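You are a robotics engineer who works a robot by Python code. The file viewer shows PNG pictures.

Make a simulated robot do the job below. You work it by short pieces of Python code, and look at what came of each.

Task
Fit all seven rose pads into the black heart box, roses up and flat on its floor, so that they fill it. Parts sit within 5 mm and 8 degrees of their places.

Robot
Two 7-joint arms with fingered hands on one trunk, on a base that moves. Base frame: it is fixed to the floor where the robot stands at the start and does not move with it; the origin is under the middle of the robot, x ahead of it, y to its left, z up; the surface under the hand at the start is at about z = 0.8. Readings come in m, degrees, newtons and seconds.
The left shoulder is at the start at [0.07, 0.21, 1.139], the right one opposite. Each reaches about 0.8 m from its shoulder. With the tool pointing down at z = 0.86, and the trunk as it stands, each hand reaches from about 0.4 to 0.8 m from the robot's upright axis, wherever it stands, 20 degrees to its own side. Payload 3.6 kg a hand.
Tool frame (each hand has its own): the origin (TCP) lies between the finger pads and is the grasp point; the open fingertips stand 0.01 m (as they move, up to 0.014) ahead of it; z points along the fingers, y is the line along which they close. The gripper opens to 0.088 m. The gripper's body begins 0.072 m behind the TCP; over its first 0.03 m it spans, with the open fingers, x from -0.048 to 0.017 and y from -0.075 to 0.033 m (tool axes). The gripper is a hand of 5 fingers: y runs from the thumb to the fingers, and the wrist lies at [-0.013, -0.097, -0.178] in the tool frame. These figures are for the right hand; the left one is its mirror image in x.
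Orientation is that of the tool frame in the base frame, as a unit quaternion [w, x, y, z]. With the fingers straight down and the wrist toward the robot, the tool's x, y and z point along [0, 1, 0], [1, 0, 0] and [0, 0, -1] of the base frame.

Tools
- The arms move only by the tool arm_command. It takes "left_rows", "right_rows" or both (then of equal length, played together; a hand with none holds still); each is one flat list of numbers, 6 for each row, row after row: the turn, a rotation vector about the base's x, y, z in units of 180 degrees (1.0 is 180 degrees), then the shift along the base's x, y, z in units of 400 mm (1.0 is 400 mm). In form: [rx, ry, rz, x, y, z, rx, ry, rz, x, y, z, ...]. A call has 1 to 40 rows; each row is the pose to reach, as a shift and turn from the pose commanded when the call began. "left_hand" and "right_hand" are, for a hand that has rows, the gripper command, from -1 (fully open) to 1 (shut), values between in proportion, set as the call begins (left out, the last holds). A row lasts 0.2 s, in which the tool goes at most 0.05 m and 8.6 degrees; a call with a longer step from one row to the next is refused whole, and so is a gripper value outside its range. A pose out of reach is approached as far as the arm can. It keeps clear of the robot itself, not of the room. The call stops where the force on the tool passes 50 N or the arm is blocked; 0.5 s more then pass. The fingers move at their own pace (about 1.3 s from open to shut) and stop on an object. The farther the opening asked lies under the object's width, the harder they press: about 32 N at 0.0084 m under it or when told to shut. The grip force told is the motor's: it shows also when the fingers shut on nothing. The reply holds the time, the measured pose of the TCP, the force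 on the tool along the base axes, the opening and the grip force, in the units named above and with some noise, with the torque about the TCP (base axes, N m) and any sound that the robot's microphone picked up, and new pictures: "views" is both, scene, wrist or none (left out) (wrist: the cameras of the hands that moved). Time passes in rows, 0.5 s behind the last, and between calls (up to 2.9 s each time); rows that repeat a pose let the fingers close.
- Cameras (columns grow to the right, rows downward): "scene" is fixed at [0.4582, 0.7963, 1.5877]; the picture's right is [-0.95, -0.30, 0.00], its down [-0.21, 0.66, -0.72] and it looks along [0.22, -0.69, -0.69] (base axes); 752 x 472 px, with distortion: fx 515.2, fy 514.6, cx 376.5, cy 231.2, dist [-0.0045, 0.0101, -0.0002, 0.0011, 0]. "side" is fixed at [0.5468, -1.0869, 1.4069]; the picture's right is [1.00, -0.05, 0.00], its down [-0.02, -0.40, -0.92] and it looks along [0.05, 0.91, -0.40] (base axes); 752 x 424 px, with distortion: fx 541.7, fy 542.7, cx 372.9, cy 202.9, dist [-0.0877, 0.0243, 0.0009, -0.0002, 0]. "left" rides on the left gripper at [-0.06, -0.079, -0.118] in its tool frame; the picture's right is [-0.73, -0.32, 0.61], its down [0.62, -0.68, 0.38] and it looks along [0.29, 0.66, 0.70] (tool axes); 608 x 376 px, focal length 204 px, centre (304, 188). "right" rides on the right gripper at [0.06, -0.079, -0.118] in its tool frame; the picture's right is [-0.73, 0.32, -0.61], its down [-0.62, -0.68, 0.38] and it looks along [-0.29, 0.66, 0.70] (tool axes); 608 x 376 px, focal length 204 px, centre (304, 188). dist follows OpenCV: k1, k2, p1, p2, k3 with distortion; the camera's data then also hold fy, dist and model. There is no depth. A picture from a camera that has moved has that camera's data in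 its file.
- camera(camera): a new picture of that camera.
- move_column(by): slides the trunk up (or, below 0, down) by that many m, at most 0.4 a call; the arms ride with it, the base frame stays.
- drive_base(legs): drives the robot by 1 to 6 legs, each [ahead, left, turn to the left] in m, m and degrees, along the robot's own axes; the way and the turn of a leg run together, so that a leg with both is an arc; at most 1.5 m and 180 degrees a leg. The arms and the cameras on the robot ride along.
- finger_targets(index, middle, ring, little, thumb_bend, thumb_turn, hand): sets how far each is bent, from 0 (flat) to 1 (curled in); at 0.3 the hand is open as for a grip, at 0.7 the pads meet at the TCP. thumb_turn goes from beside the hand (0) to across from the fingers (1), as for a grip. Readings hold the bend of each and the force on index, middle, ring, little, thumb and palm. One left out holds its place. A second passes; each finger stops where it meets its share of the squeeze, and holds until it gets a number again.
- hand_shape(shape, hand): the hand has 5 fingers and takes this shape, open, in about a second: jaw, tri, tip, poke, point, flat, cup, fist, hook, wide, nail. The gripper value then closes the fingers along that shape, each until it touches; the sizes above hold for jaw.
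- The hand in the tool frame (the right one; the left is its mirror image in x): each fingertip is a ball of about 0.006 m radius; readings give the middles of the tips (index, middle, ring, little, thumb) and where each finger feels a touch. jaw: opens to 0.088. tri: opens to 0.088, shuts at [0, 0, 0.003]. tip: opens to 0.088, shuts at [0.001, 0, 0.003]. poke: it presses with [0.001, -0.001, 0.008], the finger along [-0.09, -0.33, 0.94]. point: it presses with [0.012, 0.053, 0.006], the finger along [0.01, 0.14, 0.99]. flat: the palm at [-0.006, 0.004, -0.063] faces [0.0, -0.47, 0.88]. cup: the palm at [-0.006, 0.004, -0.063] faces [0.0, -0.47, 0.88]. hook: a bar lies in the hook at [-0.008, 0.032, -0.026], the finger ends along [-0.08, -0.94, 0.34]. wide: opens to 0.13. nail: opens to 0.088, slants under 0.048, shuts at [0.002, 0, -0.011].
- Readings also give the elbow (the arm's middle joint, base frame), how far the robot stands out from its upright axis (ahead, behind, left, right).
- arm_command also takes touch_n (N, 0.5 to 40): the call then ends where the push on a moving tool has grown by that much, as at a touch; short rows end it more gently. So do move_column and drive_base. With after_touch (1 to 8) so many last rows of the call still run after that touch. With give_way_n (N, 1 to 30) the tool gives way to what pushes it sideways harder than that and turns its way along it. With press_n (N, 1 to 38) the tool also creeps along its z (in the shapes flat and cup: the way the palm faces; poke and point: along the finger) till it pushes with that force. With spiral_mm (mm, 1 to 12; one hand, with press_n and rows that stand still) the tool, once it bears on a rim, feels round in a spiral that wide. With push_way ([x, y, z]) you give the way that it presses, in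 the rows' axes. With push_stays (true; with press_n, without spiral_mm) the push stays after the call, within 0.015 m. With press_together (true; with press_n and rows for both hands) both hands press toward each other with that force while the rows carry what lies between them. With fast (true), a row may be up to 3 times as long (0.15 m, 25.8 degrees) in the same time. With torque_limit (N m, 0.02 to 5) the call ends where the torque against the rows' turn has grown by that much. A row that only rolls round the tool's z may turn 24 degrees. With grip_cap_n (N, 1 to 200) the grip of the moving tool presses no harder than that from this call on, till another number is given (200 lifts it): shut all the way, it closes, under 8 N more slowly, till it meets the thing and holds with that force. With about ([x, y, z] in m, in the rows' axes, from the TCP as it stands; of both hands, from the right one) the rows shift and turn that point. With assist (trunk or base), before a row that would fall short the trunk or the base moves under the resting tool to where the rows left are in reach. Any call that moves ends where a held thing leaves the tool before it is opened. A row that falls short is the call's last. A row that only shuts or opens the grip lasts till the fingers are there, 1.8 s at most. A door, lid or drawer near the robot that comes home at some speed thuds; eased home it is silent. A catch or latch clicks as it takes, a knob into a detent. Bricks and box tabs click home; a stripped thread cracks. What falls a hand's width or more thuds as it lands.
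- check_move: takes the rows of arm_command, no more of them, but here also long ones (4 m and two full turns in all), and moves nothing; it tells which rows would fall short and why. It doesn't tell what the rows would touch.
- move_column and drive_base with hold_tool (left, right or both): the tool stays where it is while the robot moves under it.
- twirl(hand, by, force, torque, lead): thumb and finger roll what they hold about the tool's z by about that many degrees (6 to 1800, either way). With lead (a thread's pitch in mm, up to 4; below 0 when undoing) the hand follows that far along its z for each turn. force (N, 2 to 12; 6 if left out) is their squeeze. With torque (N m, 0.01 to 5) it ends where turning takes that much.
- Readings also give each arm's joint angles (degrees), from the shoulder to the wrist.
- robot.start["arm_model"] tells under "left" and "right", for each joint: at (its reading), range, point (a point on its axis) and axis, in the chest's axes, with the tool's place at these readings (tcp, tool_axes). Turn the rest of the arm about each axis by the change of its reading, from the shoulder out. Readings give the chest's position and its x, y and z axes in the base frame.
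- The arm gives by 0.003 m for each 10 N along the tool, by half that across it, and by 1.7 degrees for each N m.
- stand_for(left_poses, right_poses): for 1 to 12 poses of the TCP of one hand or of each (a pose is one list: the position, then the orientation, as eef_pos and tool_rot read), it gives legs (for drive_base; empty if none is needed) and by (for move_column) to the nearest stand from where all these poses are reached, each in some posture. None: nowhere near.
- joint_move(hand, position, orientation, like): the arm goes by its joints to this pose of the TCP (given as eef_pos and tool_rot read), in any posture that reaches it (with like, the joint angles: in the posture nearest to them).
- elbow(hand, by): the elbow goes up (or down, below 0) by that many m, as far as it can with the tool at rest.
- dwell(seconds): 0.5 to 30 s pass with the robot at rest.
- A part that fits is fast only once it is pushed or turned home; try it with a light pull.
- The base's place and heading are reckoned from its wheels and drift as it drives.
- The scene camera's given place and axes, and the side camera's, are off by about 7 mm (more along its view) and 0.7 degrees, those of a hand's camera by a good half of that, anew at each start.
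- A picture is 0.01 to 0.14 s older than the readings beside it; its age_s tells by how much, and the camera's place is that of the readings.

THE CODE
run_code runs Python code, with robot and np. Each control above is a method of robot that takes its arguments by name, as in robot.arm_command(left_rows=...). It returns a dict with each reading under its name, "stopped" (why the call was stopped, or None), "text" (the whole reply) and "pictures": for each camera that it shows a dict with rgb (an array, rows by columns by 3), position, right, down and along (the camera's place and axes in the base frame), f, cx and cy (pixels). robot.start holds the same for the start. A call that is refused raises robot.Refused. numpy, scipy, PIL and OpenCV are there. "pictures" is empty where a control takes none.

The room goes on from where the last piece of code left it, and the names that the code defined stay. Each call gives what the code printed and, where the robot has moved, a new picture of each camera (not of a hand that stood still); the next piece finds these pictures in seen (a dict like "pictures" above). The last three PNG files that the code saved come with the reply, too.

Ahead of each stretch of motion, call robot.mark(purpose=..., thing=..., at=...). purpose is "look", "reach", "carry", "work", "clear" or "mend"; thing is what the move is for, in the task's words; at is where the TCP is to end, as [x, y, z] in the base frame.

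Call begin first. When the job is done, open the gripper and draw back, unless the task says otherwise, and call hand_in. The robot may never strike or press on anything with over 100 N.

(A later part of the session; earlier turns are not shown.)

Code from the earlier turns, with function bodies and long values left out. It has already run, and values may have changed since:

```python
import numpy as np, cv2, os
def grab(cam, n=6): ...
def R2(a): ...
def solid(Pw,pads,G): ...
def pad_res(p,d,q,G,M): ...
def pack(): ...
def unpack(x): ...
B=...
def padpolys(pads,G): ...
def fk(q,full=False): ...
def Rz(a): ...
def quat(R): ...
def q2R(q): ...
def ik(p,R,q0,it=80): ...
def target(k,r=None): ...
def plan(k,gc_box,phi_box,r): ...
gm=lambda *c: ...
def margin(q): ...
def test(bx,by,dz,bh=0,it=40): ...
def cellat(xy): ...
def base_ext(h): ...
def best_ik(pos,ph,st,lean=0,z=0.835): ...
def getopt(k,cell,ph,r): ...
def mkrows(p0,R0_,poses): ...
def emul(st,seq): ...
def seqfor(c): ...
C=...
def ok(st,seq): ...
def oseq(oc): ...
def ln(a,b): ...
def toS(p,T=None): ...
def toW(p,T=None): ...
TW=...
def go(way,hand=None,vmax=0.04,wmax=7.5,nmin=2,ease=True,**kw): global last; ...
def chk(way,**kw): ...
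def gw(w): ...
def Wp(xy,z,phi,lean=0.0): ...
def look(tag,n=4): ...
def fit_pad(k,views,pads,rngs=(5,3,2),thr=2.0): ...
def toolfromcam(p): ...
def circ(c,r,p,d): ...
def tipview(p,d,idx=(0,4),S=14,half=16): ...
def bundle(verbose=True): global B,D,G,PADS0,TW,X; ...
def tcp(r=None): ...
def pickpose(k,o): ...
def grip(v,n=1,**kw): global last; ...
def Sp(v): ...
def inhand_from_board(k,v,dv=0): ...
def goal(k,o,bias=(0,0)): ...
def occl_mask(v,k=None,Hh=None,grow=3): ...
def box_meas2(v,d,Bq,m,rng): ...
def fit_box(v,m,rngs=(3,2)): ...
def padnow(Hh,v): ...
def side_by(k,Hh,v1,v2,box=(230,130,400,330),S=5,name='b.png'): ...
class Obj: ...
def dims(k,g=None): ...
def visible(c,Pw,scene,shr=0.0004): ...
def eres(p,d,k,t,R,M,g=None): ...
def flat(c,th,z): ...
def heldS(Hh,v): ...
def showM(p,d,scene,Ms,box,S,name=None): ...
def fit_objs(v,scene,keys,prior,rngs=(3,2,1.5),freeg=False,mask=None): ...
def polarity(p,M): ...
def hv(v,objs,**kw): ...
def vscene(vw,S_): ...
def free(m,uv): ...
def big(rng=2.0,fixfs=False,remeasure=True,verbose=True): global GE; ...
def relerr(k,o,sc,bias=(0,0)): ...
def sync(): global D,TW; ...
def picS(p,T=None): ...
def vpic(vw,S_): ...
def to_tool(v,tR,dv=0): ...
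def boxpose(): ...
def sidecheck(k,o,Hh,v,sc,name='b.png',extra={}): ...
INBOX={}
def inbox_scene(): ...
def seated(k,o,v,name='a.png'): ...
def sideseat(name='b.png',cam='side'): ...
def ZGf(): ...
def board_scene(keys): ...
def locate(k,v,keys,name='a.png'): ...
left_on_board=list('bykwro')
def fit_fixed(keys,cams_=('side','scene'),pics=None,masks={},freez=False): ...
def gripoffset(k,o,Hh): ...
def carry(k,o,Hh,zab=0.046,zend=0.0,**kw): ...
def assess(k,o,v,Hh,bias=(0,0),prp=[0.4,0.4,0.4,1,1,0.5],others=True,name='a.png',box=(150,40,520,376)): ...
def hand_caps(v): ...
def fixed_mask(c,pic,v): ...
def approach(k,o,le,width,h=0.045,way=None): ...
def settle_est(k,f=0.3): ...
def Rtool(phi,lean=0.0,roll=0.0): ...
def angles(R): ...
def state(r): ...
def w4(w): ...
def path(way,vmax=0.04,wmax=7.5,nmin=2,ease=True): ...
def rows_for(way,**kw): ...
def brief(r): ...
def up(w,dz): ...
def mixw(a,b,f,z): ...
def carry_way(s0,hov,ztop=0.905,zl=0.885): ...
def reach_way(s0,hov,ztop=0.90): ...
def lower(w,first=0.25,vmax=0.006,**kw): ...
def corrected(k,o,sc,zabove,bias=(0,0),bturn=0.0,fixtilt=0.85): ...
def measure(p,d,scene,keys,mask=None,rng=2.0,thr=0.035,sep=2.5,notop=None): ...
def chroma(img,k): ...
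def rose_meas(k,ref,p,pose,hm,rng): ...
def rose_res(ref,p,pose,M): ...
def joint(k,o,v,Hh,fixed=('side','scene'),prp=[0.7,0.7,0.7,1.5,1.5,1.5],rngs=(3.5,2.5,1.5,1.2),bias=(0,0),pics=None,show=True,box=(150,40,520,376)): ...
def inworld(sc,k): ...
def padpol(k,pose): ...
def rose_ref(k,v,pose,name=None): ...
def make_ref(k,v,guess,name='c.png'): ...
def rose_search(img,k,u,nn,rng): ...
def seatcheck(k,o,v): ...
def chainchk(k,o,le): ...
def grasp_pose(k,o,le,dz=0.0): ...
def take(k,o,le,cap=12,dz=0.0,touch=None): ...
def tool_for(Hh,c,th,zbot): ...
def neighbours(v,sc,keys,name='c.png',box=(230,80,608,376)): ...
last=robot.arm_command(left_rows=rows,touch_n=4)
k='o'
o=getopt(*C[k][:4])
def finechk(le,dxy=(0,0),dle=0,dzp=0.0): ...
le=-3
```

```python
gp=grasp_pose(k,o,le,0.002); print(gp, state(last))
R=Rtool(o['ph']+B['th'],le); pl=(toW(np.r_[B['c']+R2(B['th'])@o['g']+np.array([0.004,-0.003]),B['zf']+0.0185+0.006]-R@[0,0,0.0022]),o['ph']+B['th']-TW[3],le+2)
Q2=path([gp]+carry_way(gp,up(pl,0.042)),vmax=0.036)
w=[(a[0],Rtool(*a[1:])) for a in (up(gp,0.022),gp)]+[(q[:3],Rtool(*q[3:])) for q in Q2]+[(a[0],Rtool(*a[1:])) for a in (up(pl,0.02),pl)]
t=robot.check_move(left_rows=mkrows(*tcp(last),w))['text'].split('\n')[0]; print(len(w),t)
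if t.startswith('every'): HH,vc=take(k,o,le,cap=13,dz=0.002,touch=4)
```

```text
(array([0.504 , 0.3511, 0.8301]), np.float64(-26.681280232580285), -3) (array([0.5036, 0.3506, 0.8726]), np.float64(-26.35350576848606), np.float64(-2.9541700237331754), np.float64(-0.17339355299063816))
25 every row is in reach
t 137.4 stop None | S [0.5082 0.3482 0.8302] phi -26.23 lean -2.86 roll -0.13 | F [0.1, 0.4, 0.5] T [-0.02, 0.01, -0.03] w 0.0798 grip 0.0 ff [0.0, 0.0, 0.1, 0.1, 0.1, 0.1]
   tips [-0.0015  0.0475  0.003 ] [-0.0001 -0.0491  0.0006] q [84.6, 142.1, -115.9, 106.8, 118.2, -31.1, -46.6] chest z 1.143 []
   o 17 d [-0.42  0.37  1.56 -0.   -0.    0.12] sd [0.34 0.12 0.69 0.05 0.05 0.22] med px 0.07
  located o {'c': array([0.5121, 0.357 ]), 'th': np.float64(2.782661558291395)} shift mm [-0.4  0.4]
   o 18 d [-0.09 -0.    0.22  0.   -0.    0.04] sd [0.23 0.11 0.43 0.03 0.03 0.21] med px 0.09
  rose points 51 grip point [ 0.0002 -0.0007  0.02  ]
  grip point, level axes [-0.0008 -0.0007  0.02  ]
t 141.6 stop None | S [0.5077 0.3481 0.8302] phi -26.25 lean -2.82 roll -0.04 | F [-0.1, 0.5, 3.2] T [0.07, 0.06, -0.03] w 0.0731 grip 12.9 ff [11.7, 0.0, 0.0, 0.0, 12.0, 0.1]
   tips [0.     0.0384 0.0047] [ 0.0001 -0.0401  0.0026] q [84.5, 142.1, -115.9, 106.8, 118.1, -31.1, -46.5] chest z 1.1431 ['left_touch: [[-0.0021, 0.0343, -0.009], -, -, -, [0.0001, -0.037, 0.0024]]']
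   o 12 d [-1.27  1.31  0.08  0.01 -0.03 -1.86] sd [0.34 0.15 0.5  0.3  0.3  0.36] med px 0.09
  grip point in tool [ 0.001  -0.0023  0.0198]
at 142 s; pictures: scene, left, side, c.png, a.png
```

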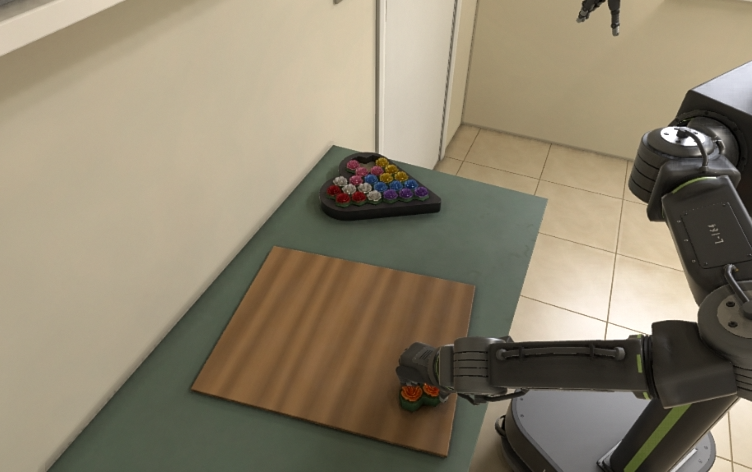

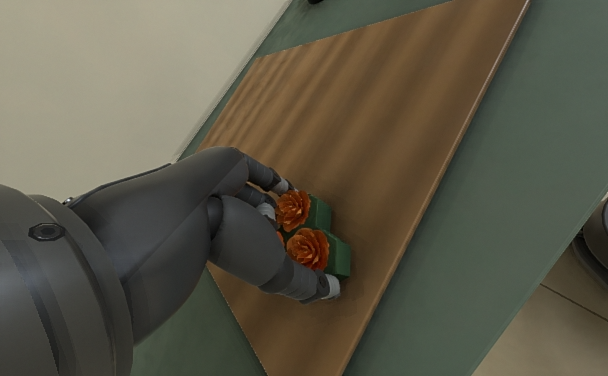

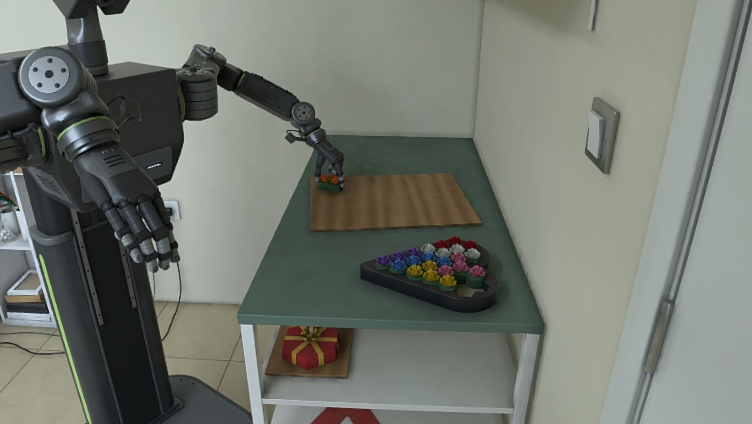

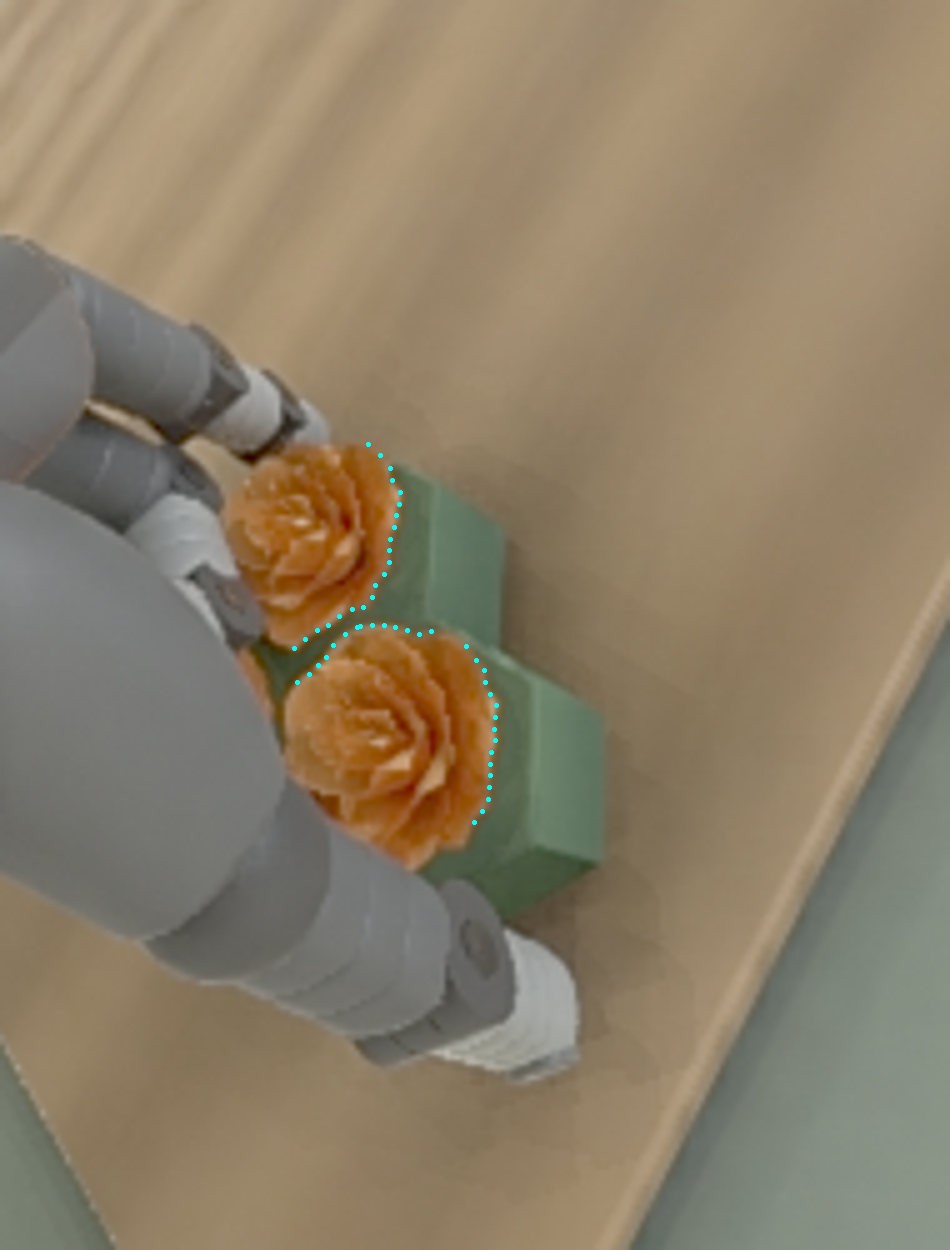

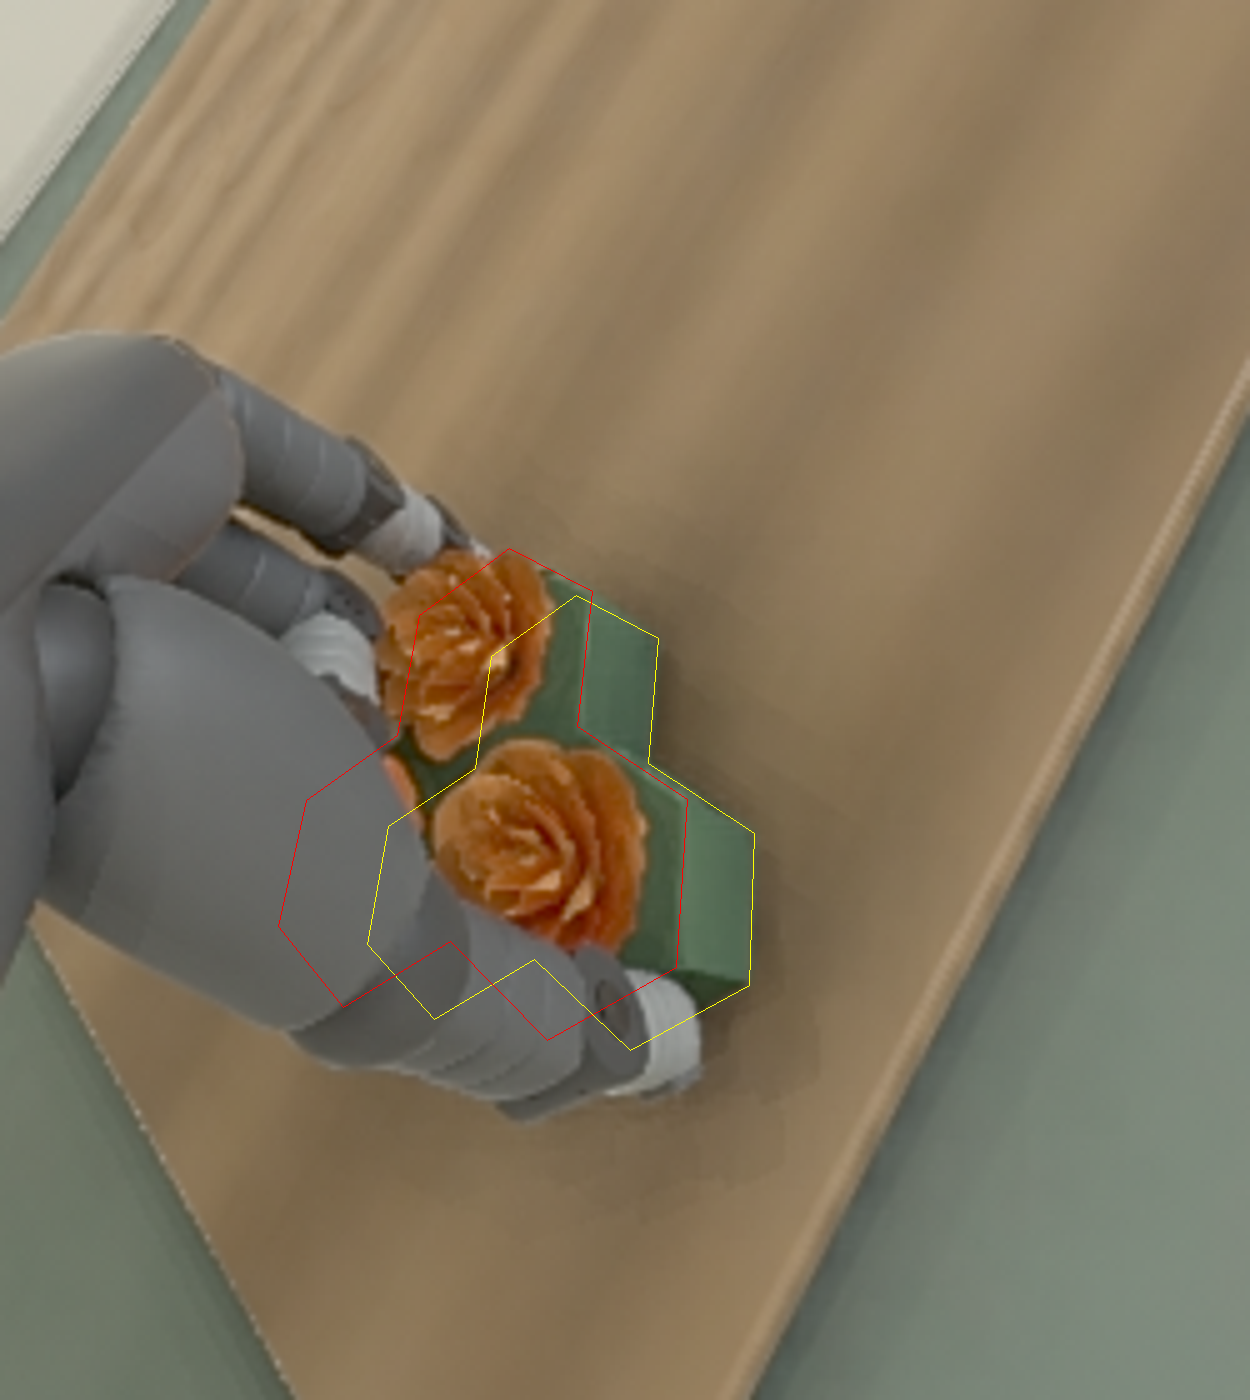

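```python
vh=carry(k,o,HH,zab=0.049,zend=0.009)
if vh is not None:
    left_on_board.remove(k)
    pics={c:grab(c,8) for c in ('side','scene')}
    sc,H2=joint(k,o,vh,HH,pics=pics,prp=[1,1,1,3,3,3],rngs=(4,3,2,1.5,1.2))
    side_by(k,HH,vc,vh,box=(240,160,390,320),S=5,name='c.png')
```

```text
21 every row is in reach
t 147.4 stop None | S [ 0.7898 -0.2109  0.8771] phi 27.41 lean -2.80 roll -0.02 | F [-0.6, 0.0, -0.6] T [0.01, 0.0, 0.0] w 0.073 grip 12.9 ff [11.5, 0.1, 0.0, 0.0, 11.5, 0.0]
   tips [0.     0.0384 0.0047] [ 0.0001 -0.0401  0.0026] q [88.0, 24.0, -107.2, 43.7, 63.6, -72.9, 95.3] chest z 1.14 ['left_touch: [[-0.0023, 0.0339, -0.0082], -, -, -, [0.0005, -0.0357, 0.0012]]']
  hand [ 2.2   0.86  1.59  0.04  0.08 -0.09] slip [ 0.63  0.5  -1.37 -0.11 -0.75  0.43] {'box': 17, 'o': 12} rose 41 0.11 {'side': 14, 'scene': 19}
 HELD  pad error in box frame mm [1.85 1.4 ] turn -0.13 above floor 47.1 tilt [-0.65 -0.03]
at 147 s; pictures: scene, left, side, a.png, b.png, c.png
```

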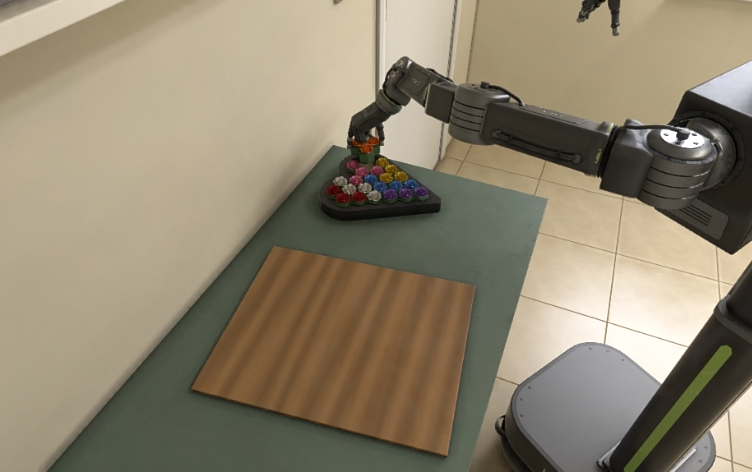

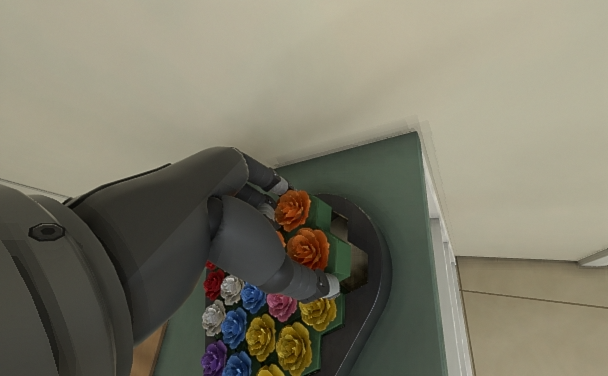

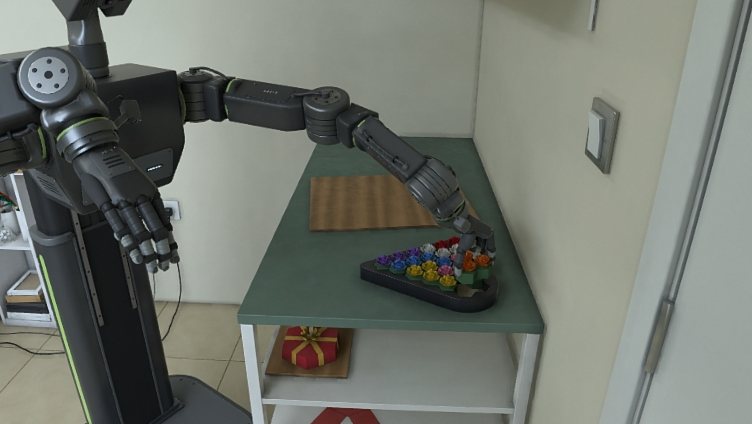

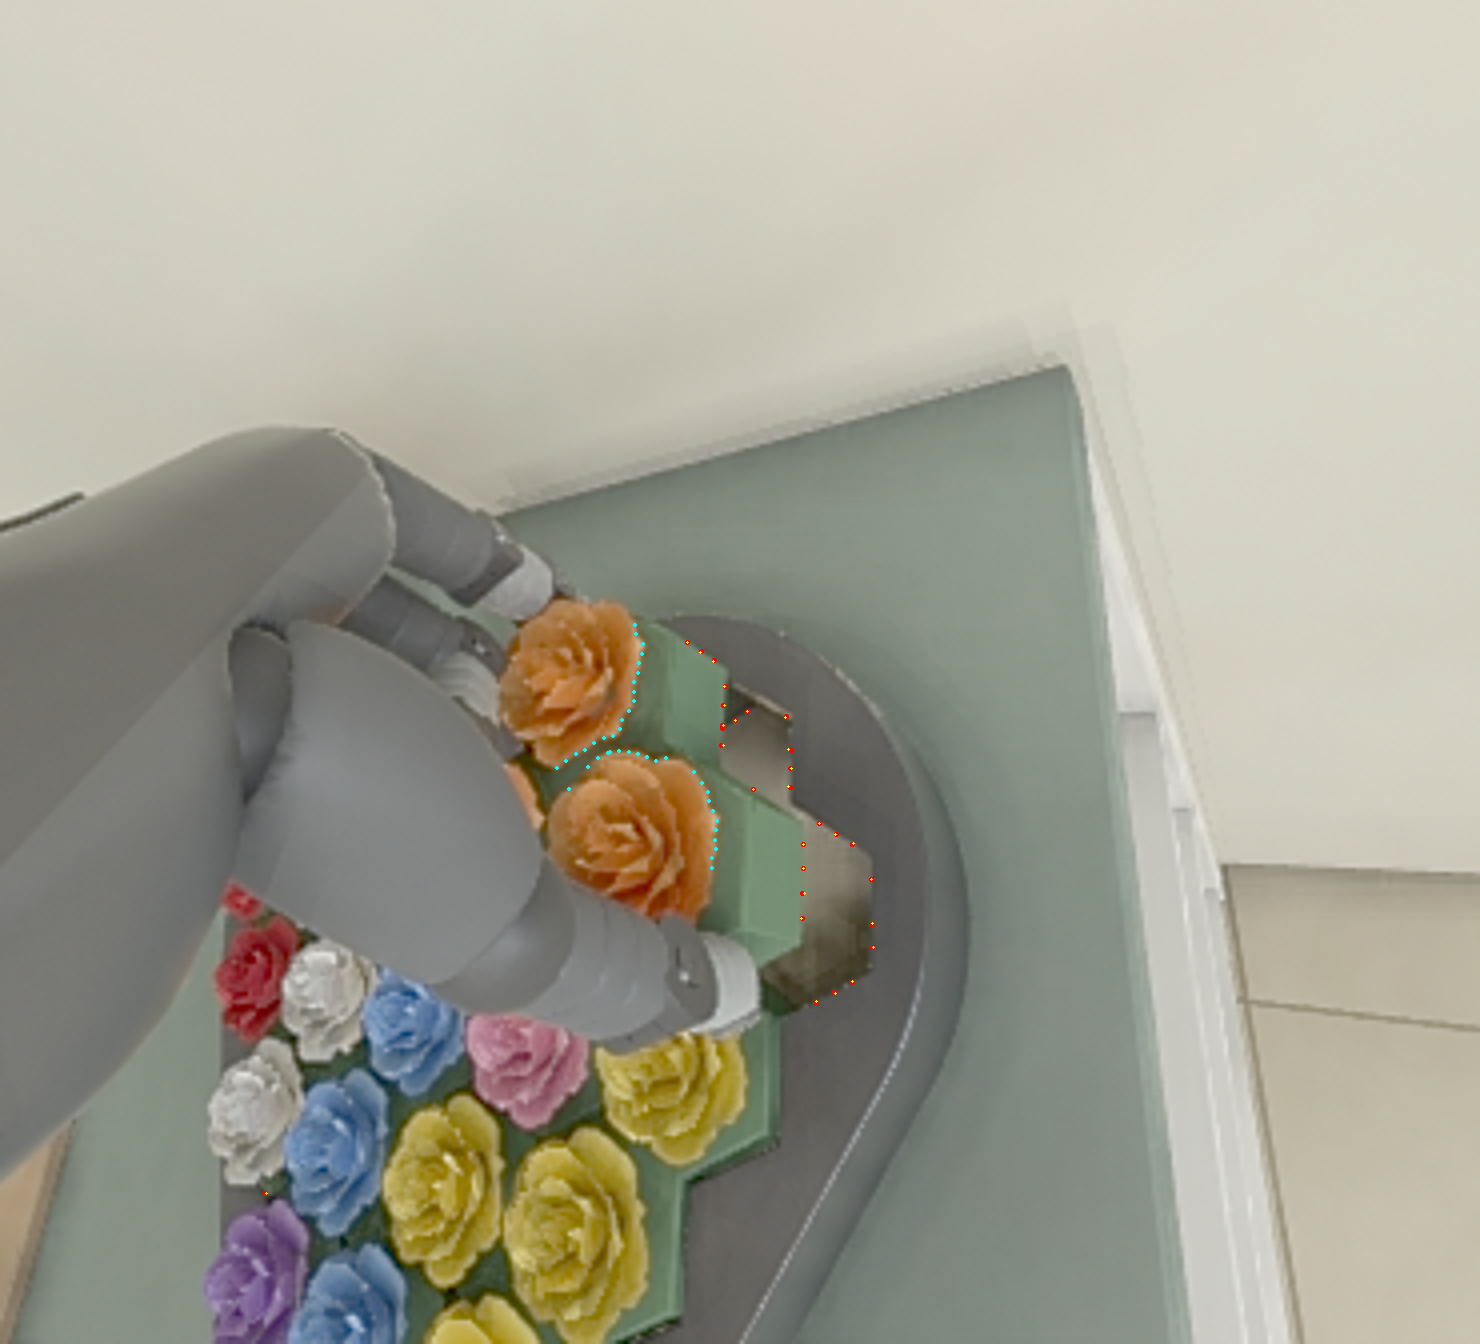

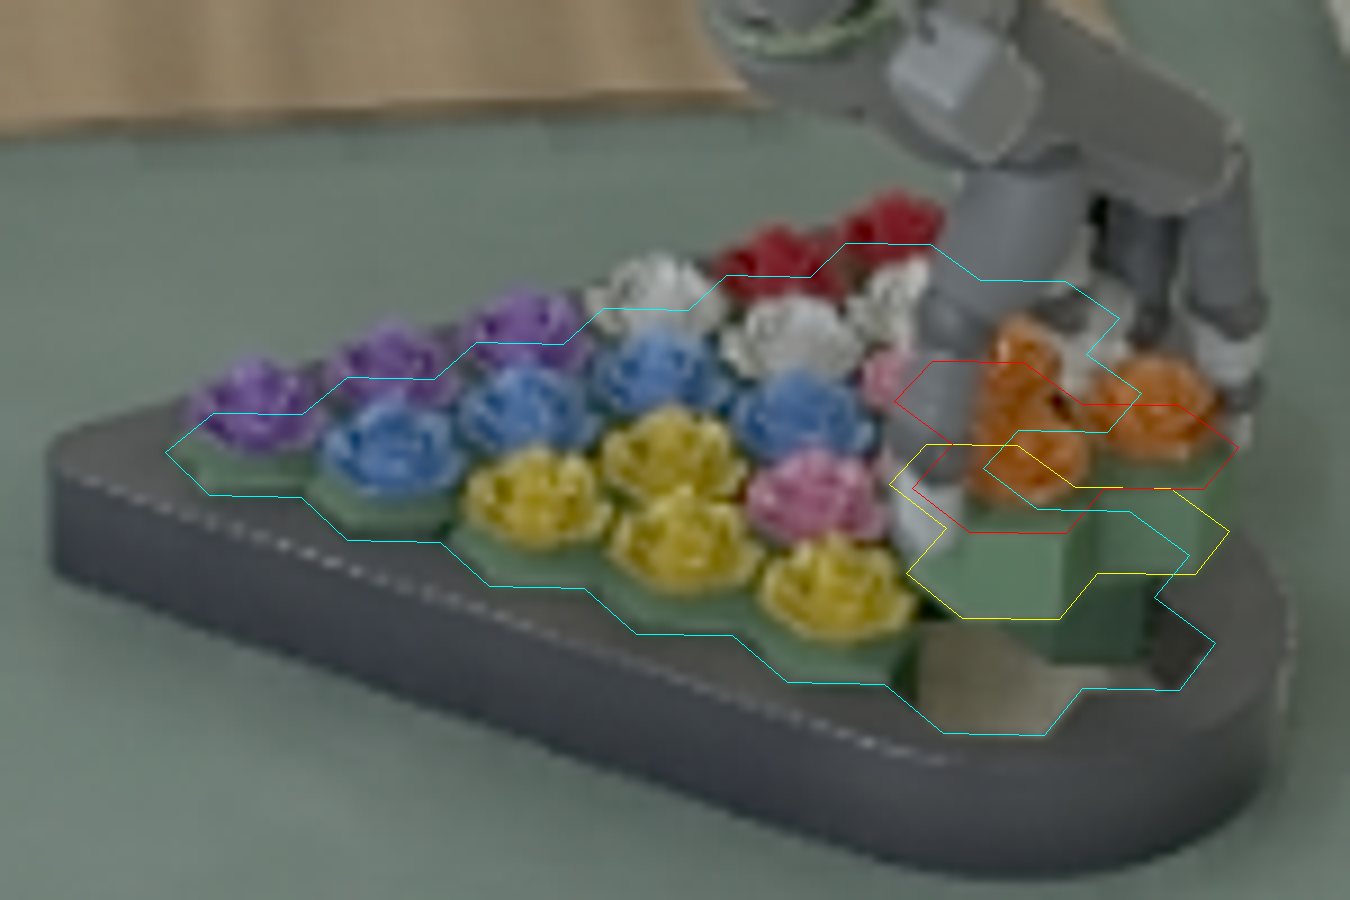

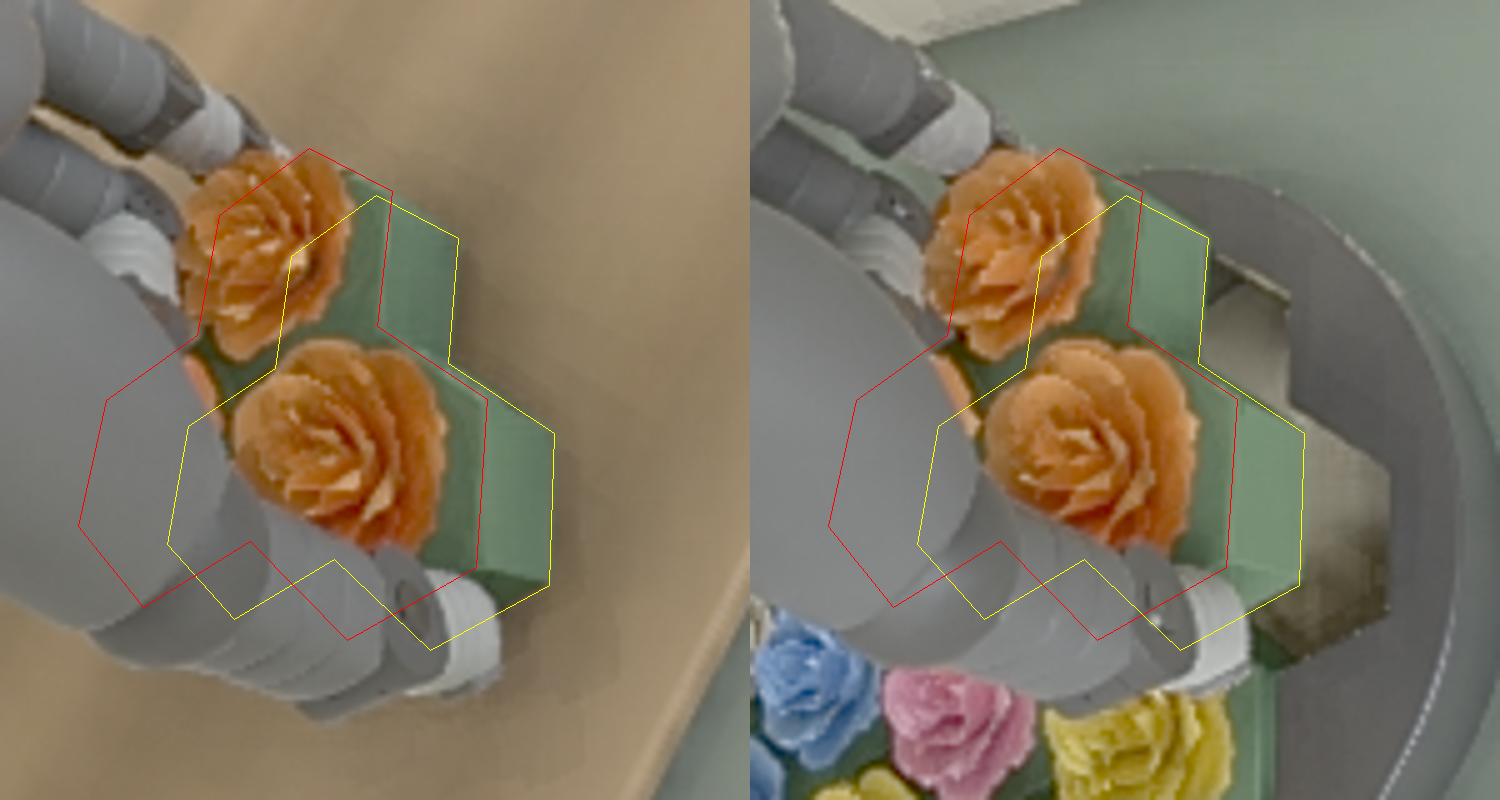

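```python
w1=corrected(k,o,sc,0.0255,fixtilt=0.7)
if chk([w1,up(w1,-0.018)],vmax=0.005,ease=False):
    lower(w1,first=0.2,touch_n=3,vmax=0.005,wmax=2.0,ease=False)
    v5=look('o_rim'); sc,H3_=joint(k,o,v5,H2,prp=[0.5,0.5,0.5,0.8,0.8,0.8],box=(220,150,420,376))
```

```text
8 every row is in reach
t 149.0 stop None | S [ 0.7892 -0.2111  0.8566] phi 27.55 lean -2.63 roll 0.54 | F [0.1, -0.3, -0.9] T [0.03, -0.02, 0.0] w 0.073 grip 13.2 ff [11.6, 0.0, 0.1, 0.1, 11.4, 0.0]
   tips [0.     0.0384 0.0047] [ 0.0001 -0.0401  0.0026] q [85.4, 22.6, -106.7, 40.7, 63.3, -71.0, 94.9] chest z 1.14 ['left_touch: [[-0.0017, 0.0341, -0.0078], -, -, -, [0.0006, -0.036, 0.0018]]']
  hand [ 2.07  0.53 -0.1  -0.05 -0.02 -0.15] slip [-0.25 -0.2   0.37  0.08  0.47  0.13] {'box': 12, 'o': 11} rose 41 0.10 {'side': 18, 'scene': 5}
 HELD  pad error in box frame mm [0.54 0.47] turn 0.07 above floor 25.3 tilt [0.29 0.17]
at 149 s; pictures: scene, left, side, a.png, b.png
```

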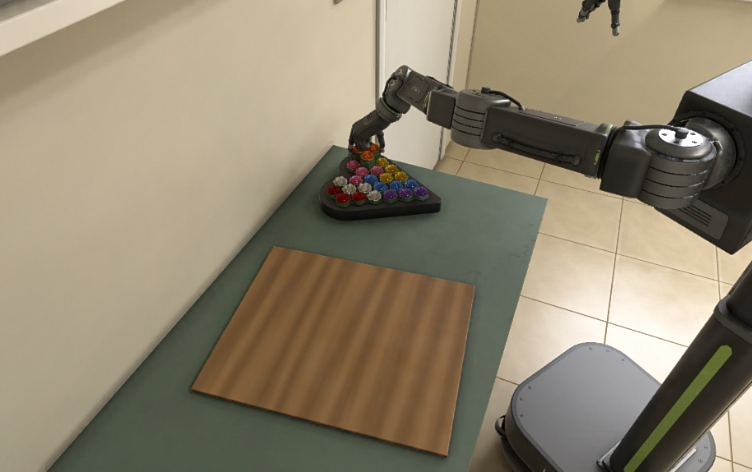

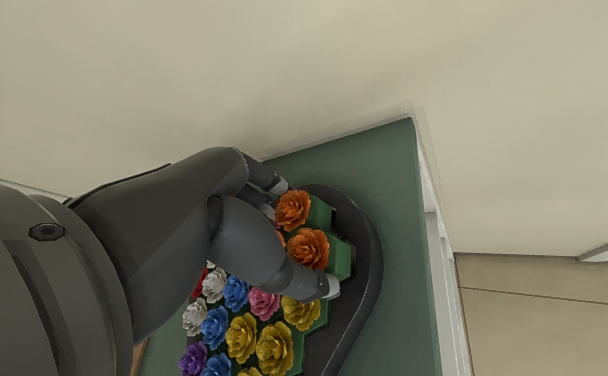

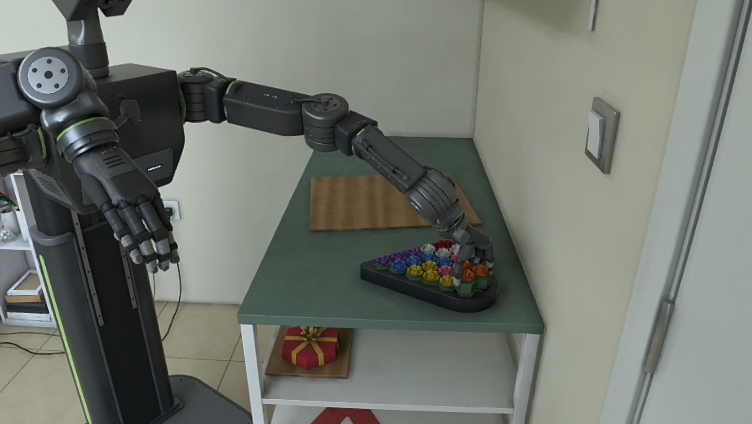

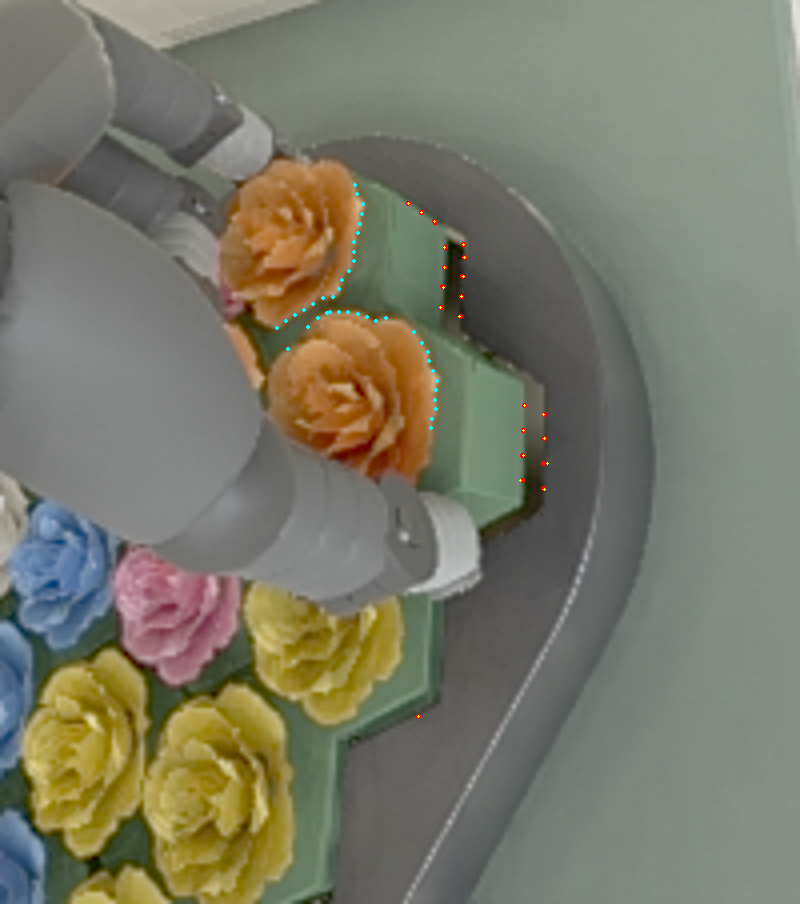

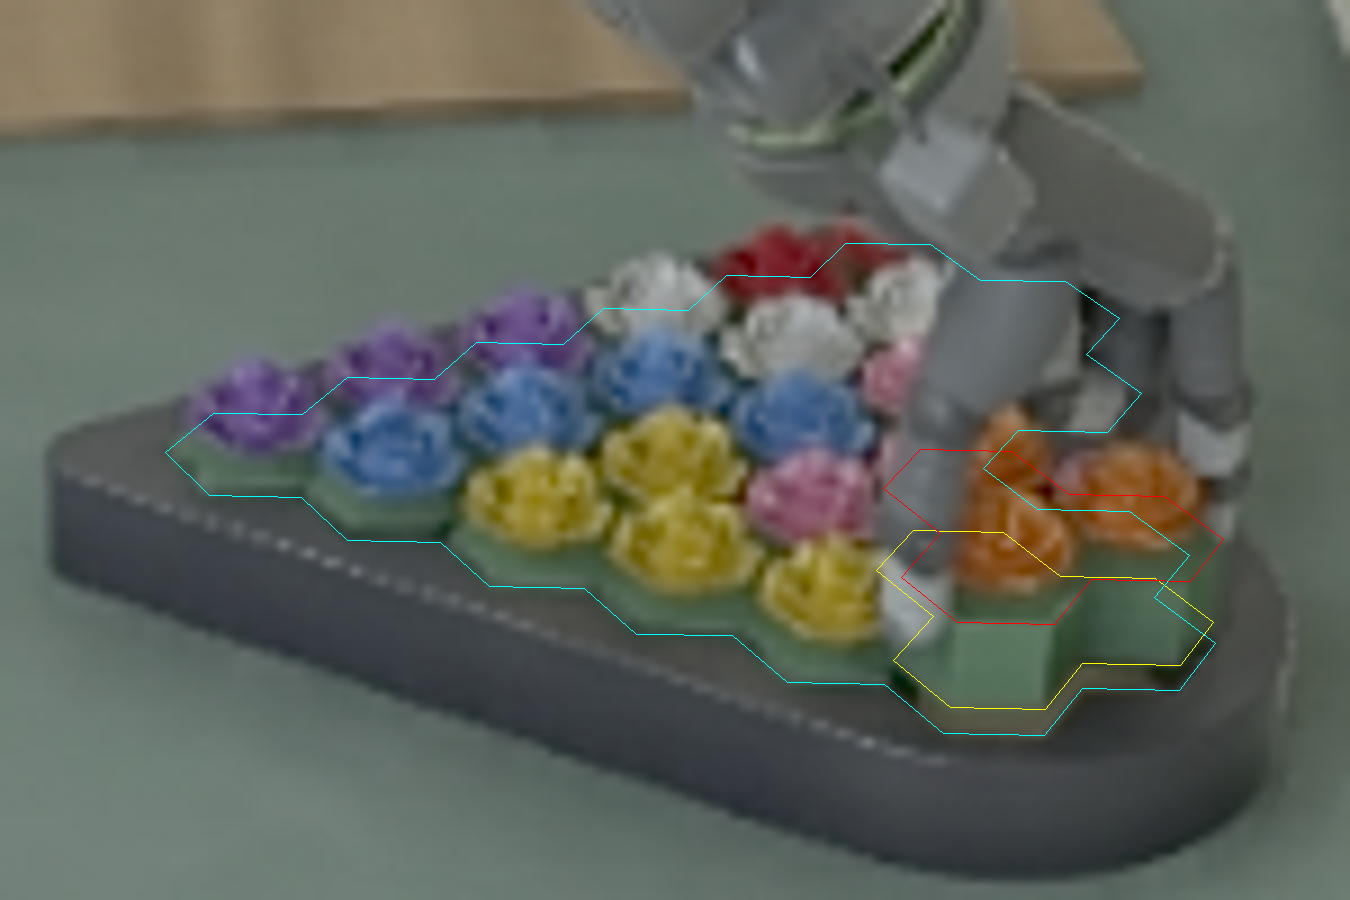

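```python
w2=corrected(k,o,sc,0.0104,bias=(0.0003,0.0002),fixtilt=0.0); s0=state(last); print(np.round((w2[0]-s0[0])*1000,2), w2[1]-s0[1])
lower(w2,first=0.1,touch_n=3,vmax=0.003,ease=False)
v6=look('o_in'); sc,H4_=joint(k,o,v6,H3_,prp=[0.6,0.6,0.6,1.2,1.2,1.2],box=(220,150,420,376))
```

```text
[ -0.27  -0.25 -14.92] -0.0666833422057671
t 150.4 stop None | S [ 0.7873 -0.2125  0.842 ] phi 27.53 lean -2.63 roll 0.54 | F [0.7, -0.1, -0.1] T [-0.02, -0.03, 0.0] w 0.073 grip 12.9 ff [11.7, 0.1, 0.1, 0.0, 11.6, 0.1]
   tips [0.     0.0384 0.0047] [ 0.0001 -0.0401  0.0026] q [83.5, 21.4, -106.4, 38.2, 62.9, -69.6, 94.8] chest z 1.14 ['left_touch: [[-0.001, 0.0338, -0.0076], -, -, -, [0.0003, -0.036, 0.0019]]']
  hand [ 0.92  1.24  0.28 -0.01 -0.    0.07] slip [ 0.07 -0.16 -0.03 -0.62 -0.36  0.02] {'box': 10, 'o': 0} rose 41 0.09 {'side': 6, 'scene': 2}
 HELD  pad error in box frame mm [-2.23 -0.85] turn 0.28 above floor 11.0 tilt [-0.1   0.71]
at 150 s; pictures: scene, left, side, a.png, b.png
```

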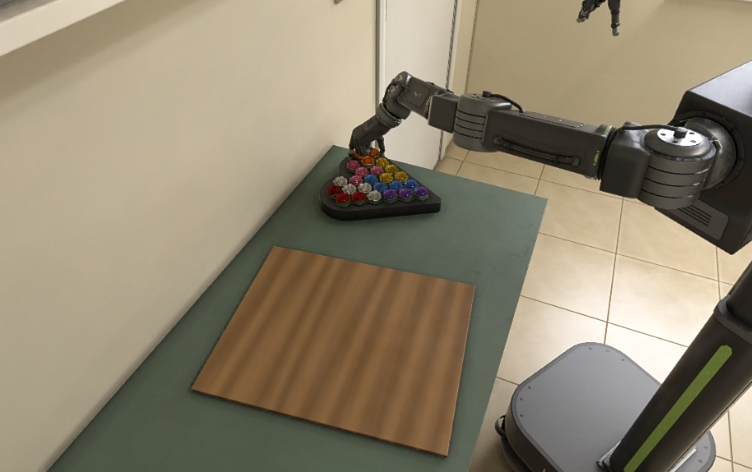

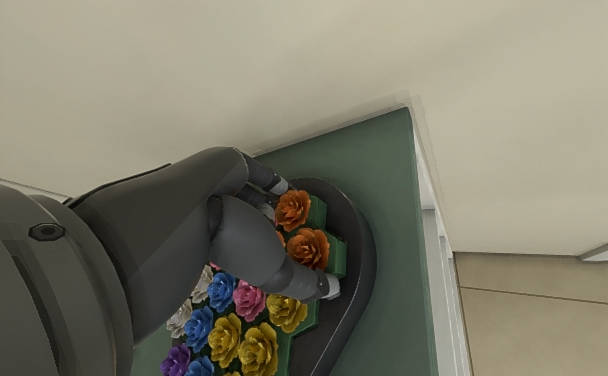

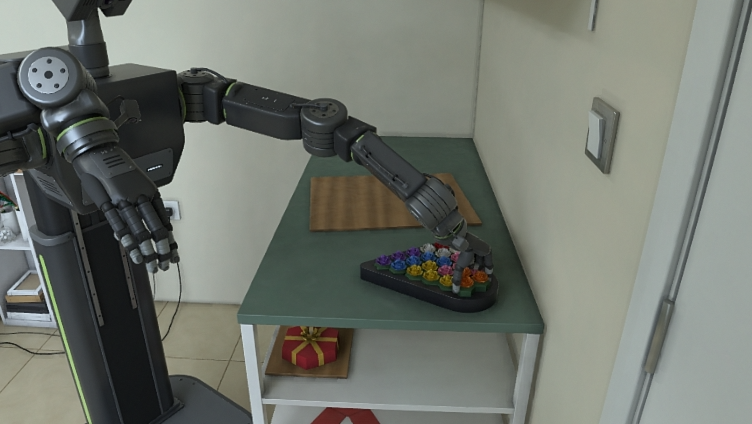

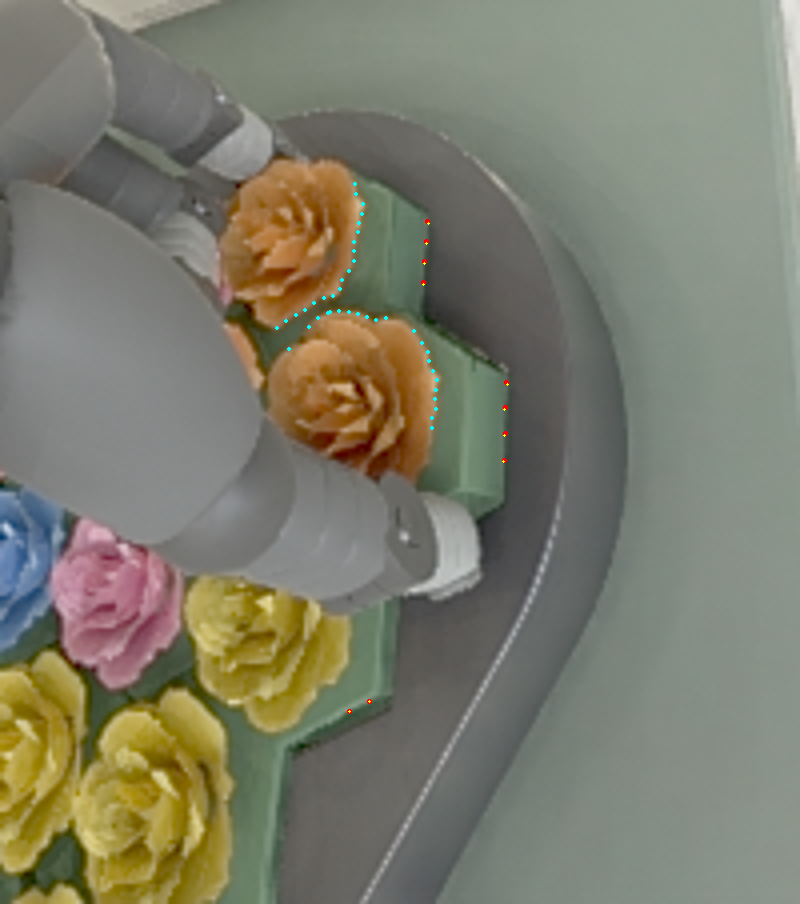

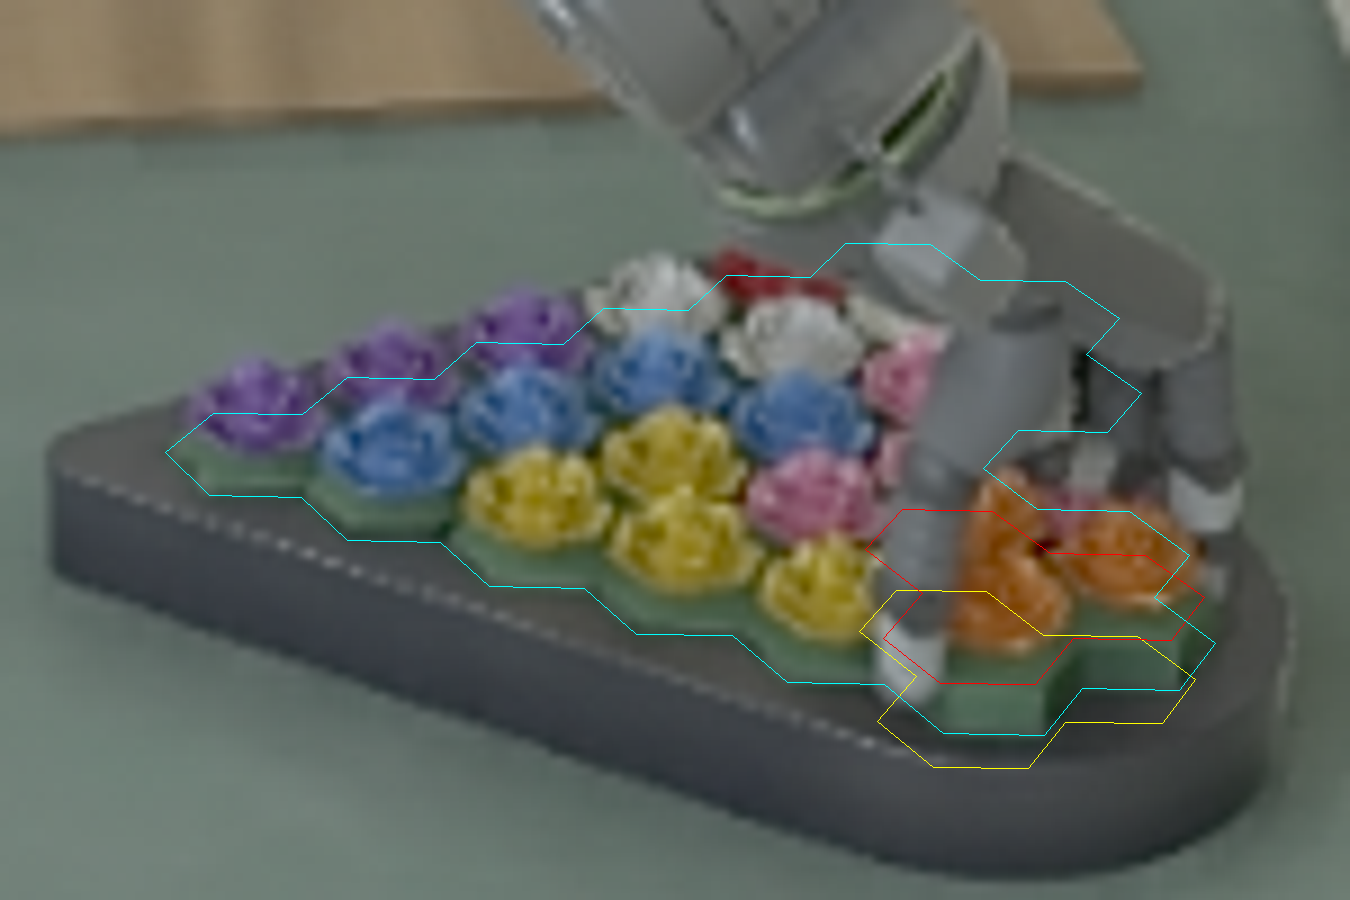

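```python
robot.mark(purpose='clear',thing='orange rose pad',at=[float(x) for x in state(last)[0]])
grip(gw(0.088))
vr=look('o_rel'); sc=seatcheck(k,o,vr)
```

```text
t 152.1 stop None | S [ 0.787  -0.2121  0.842 ] phi 27.52 lean -2.60 roll 0.52 | F [0.0, 0.8, 0.4] T [-0.03, 0.02, 0.0] w 0.0812 grip 0.1 ff [0.0, 0.0, 0.0, 0.0, 0.1, 0.0]
   tips [-0.0003  0.0489  0.0009] [-0.0005 -0.0514  0.0013] q [83.6, 21.5, -106.4, 38.5, 62.8, -69.6, 94.9] chest z 1.14 []
  hand [ 2.14 -1.41  0.37 -0.   -0.   -0.03] slip [-2.4  -0.71  1.04 -1.56 -1.87  0.82] {'box': 4, 'o': 1} rose 48 0.13 {'side': 0, 'scene': 0}
 HELD  pad error in box frame mm [ 0.91 -2.95] turn 0.78 above floor 1.1 tilt [-2.01  1.39]
  pad error in box frame mm [ 0.91 -2.95] turn 0.78 above floor 1.1 tilt [-2.01  1.39]
at 155 s; pictures: scene, left, side, a.png, b.png
```

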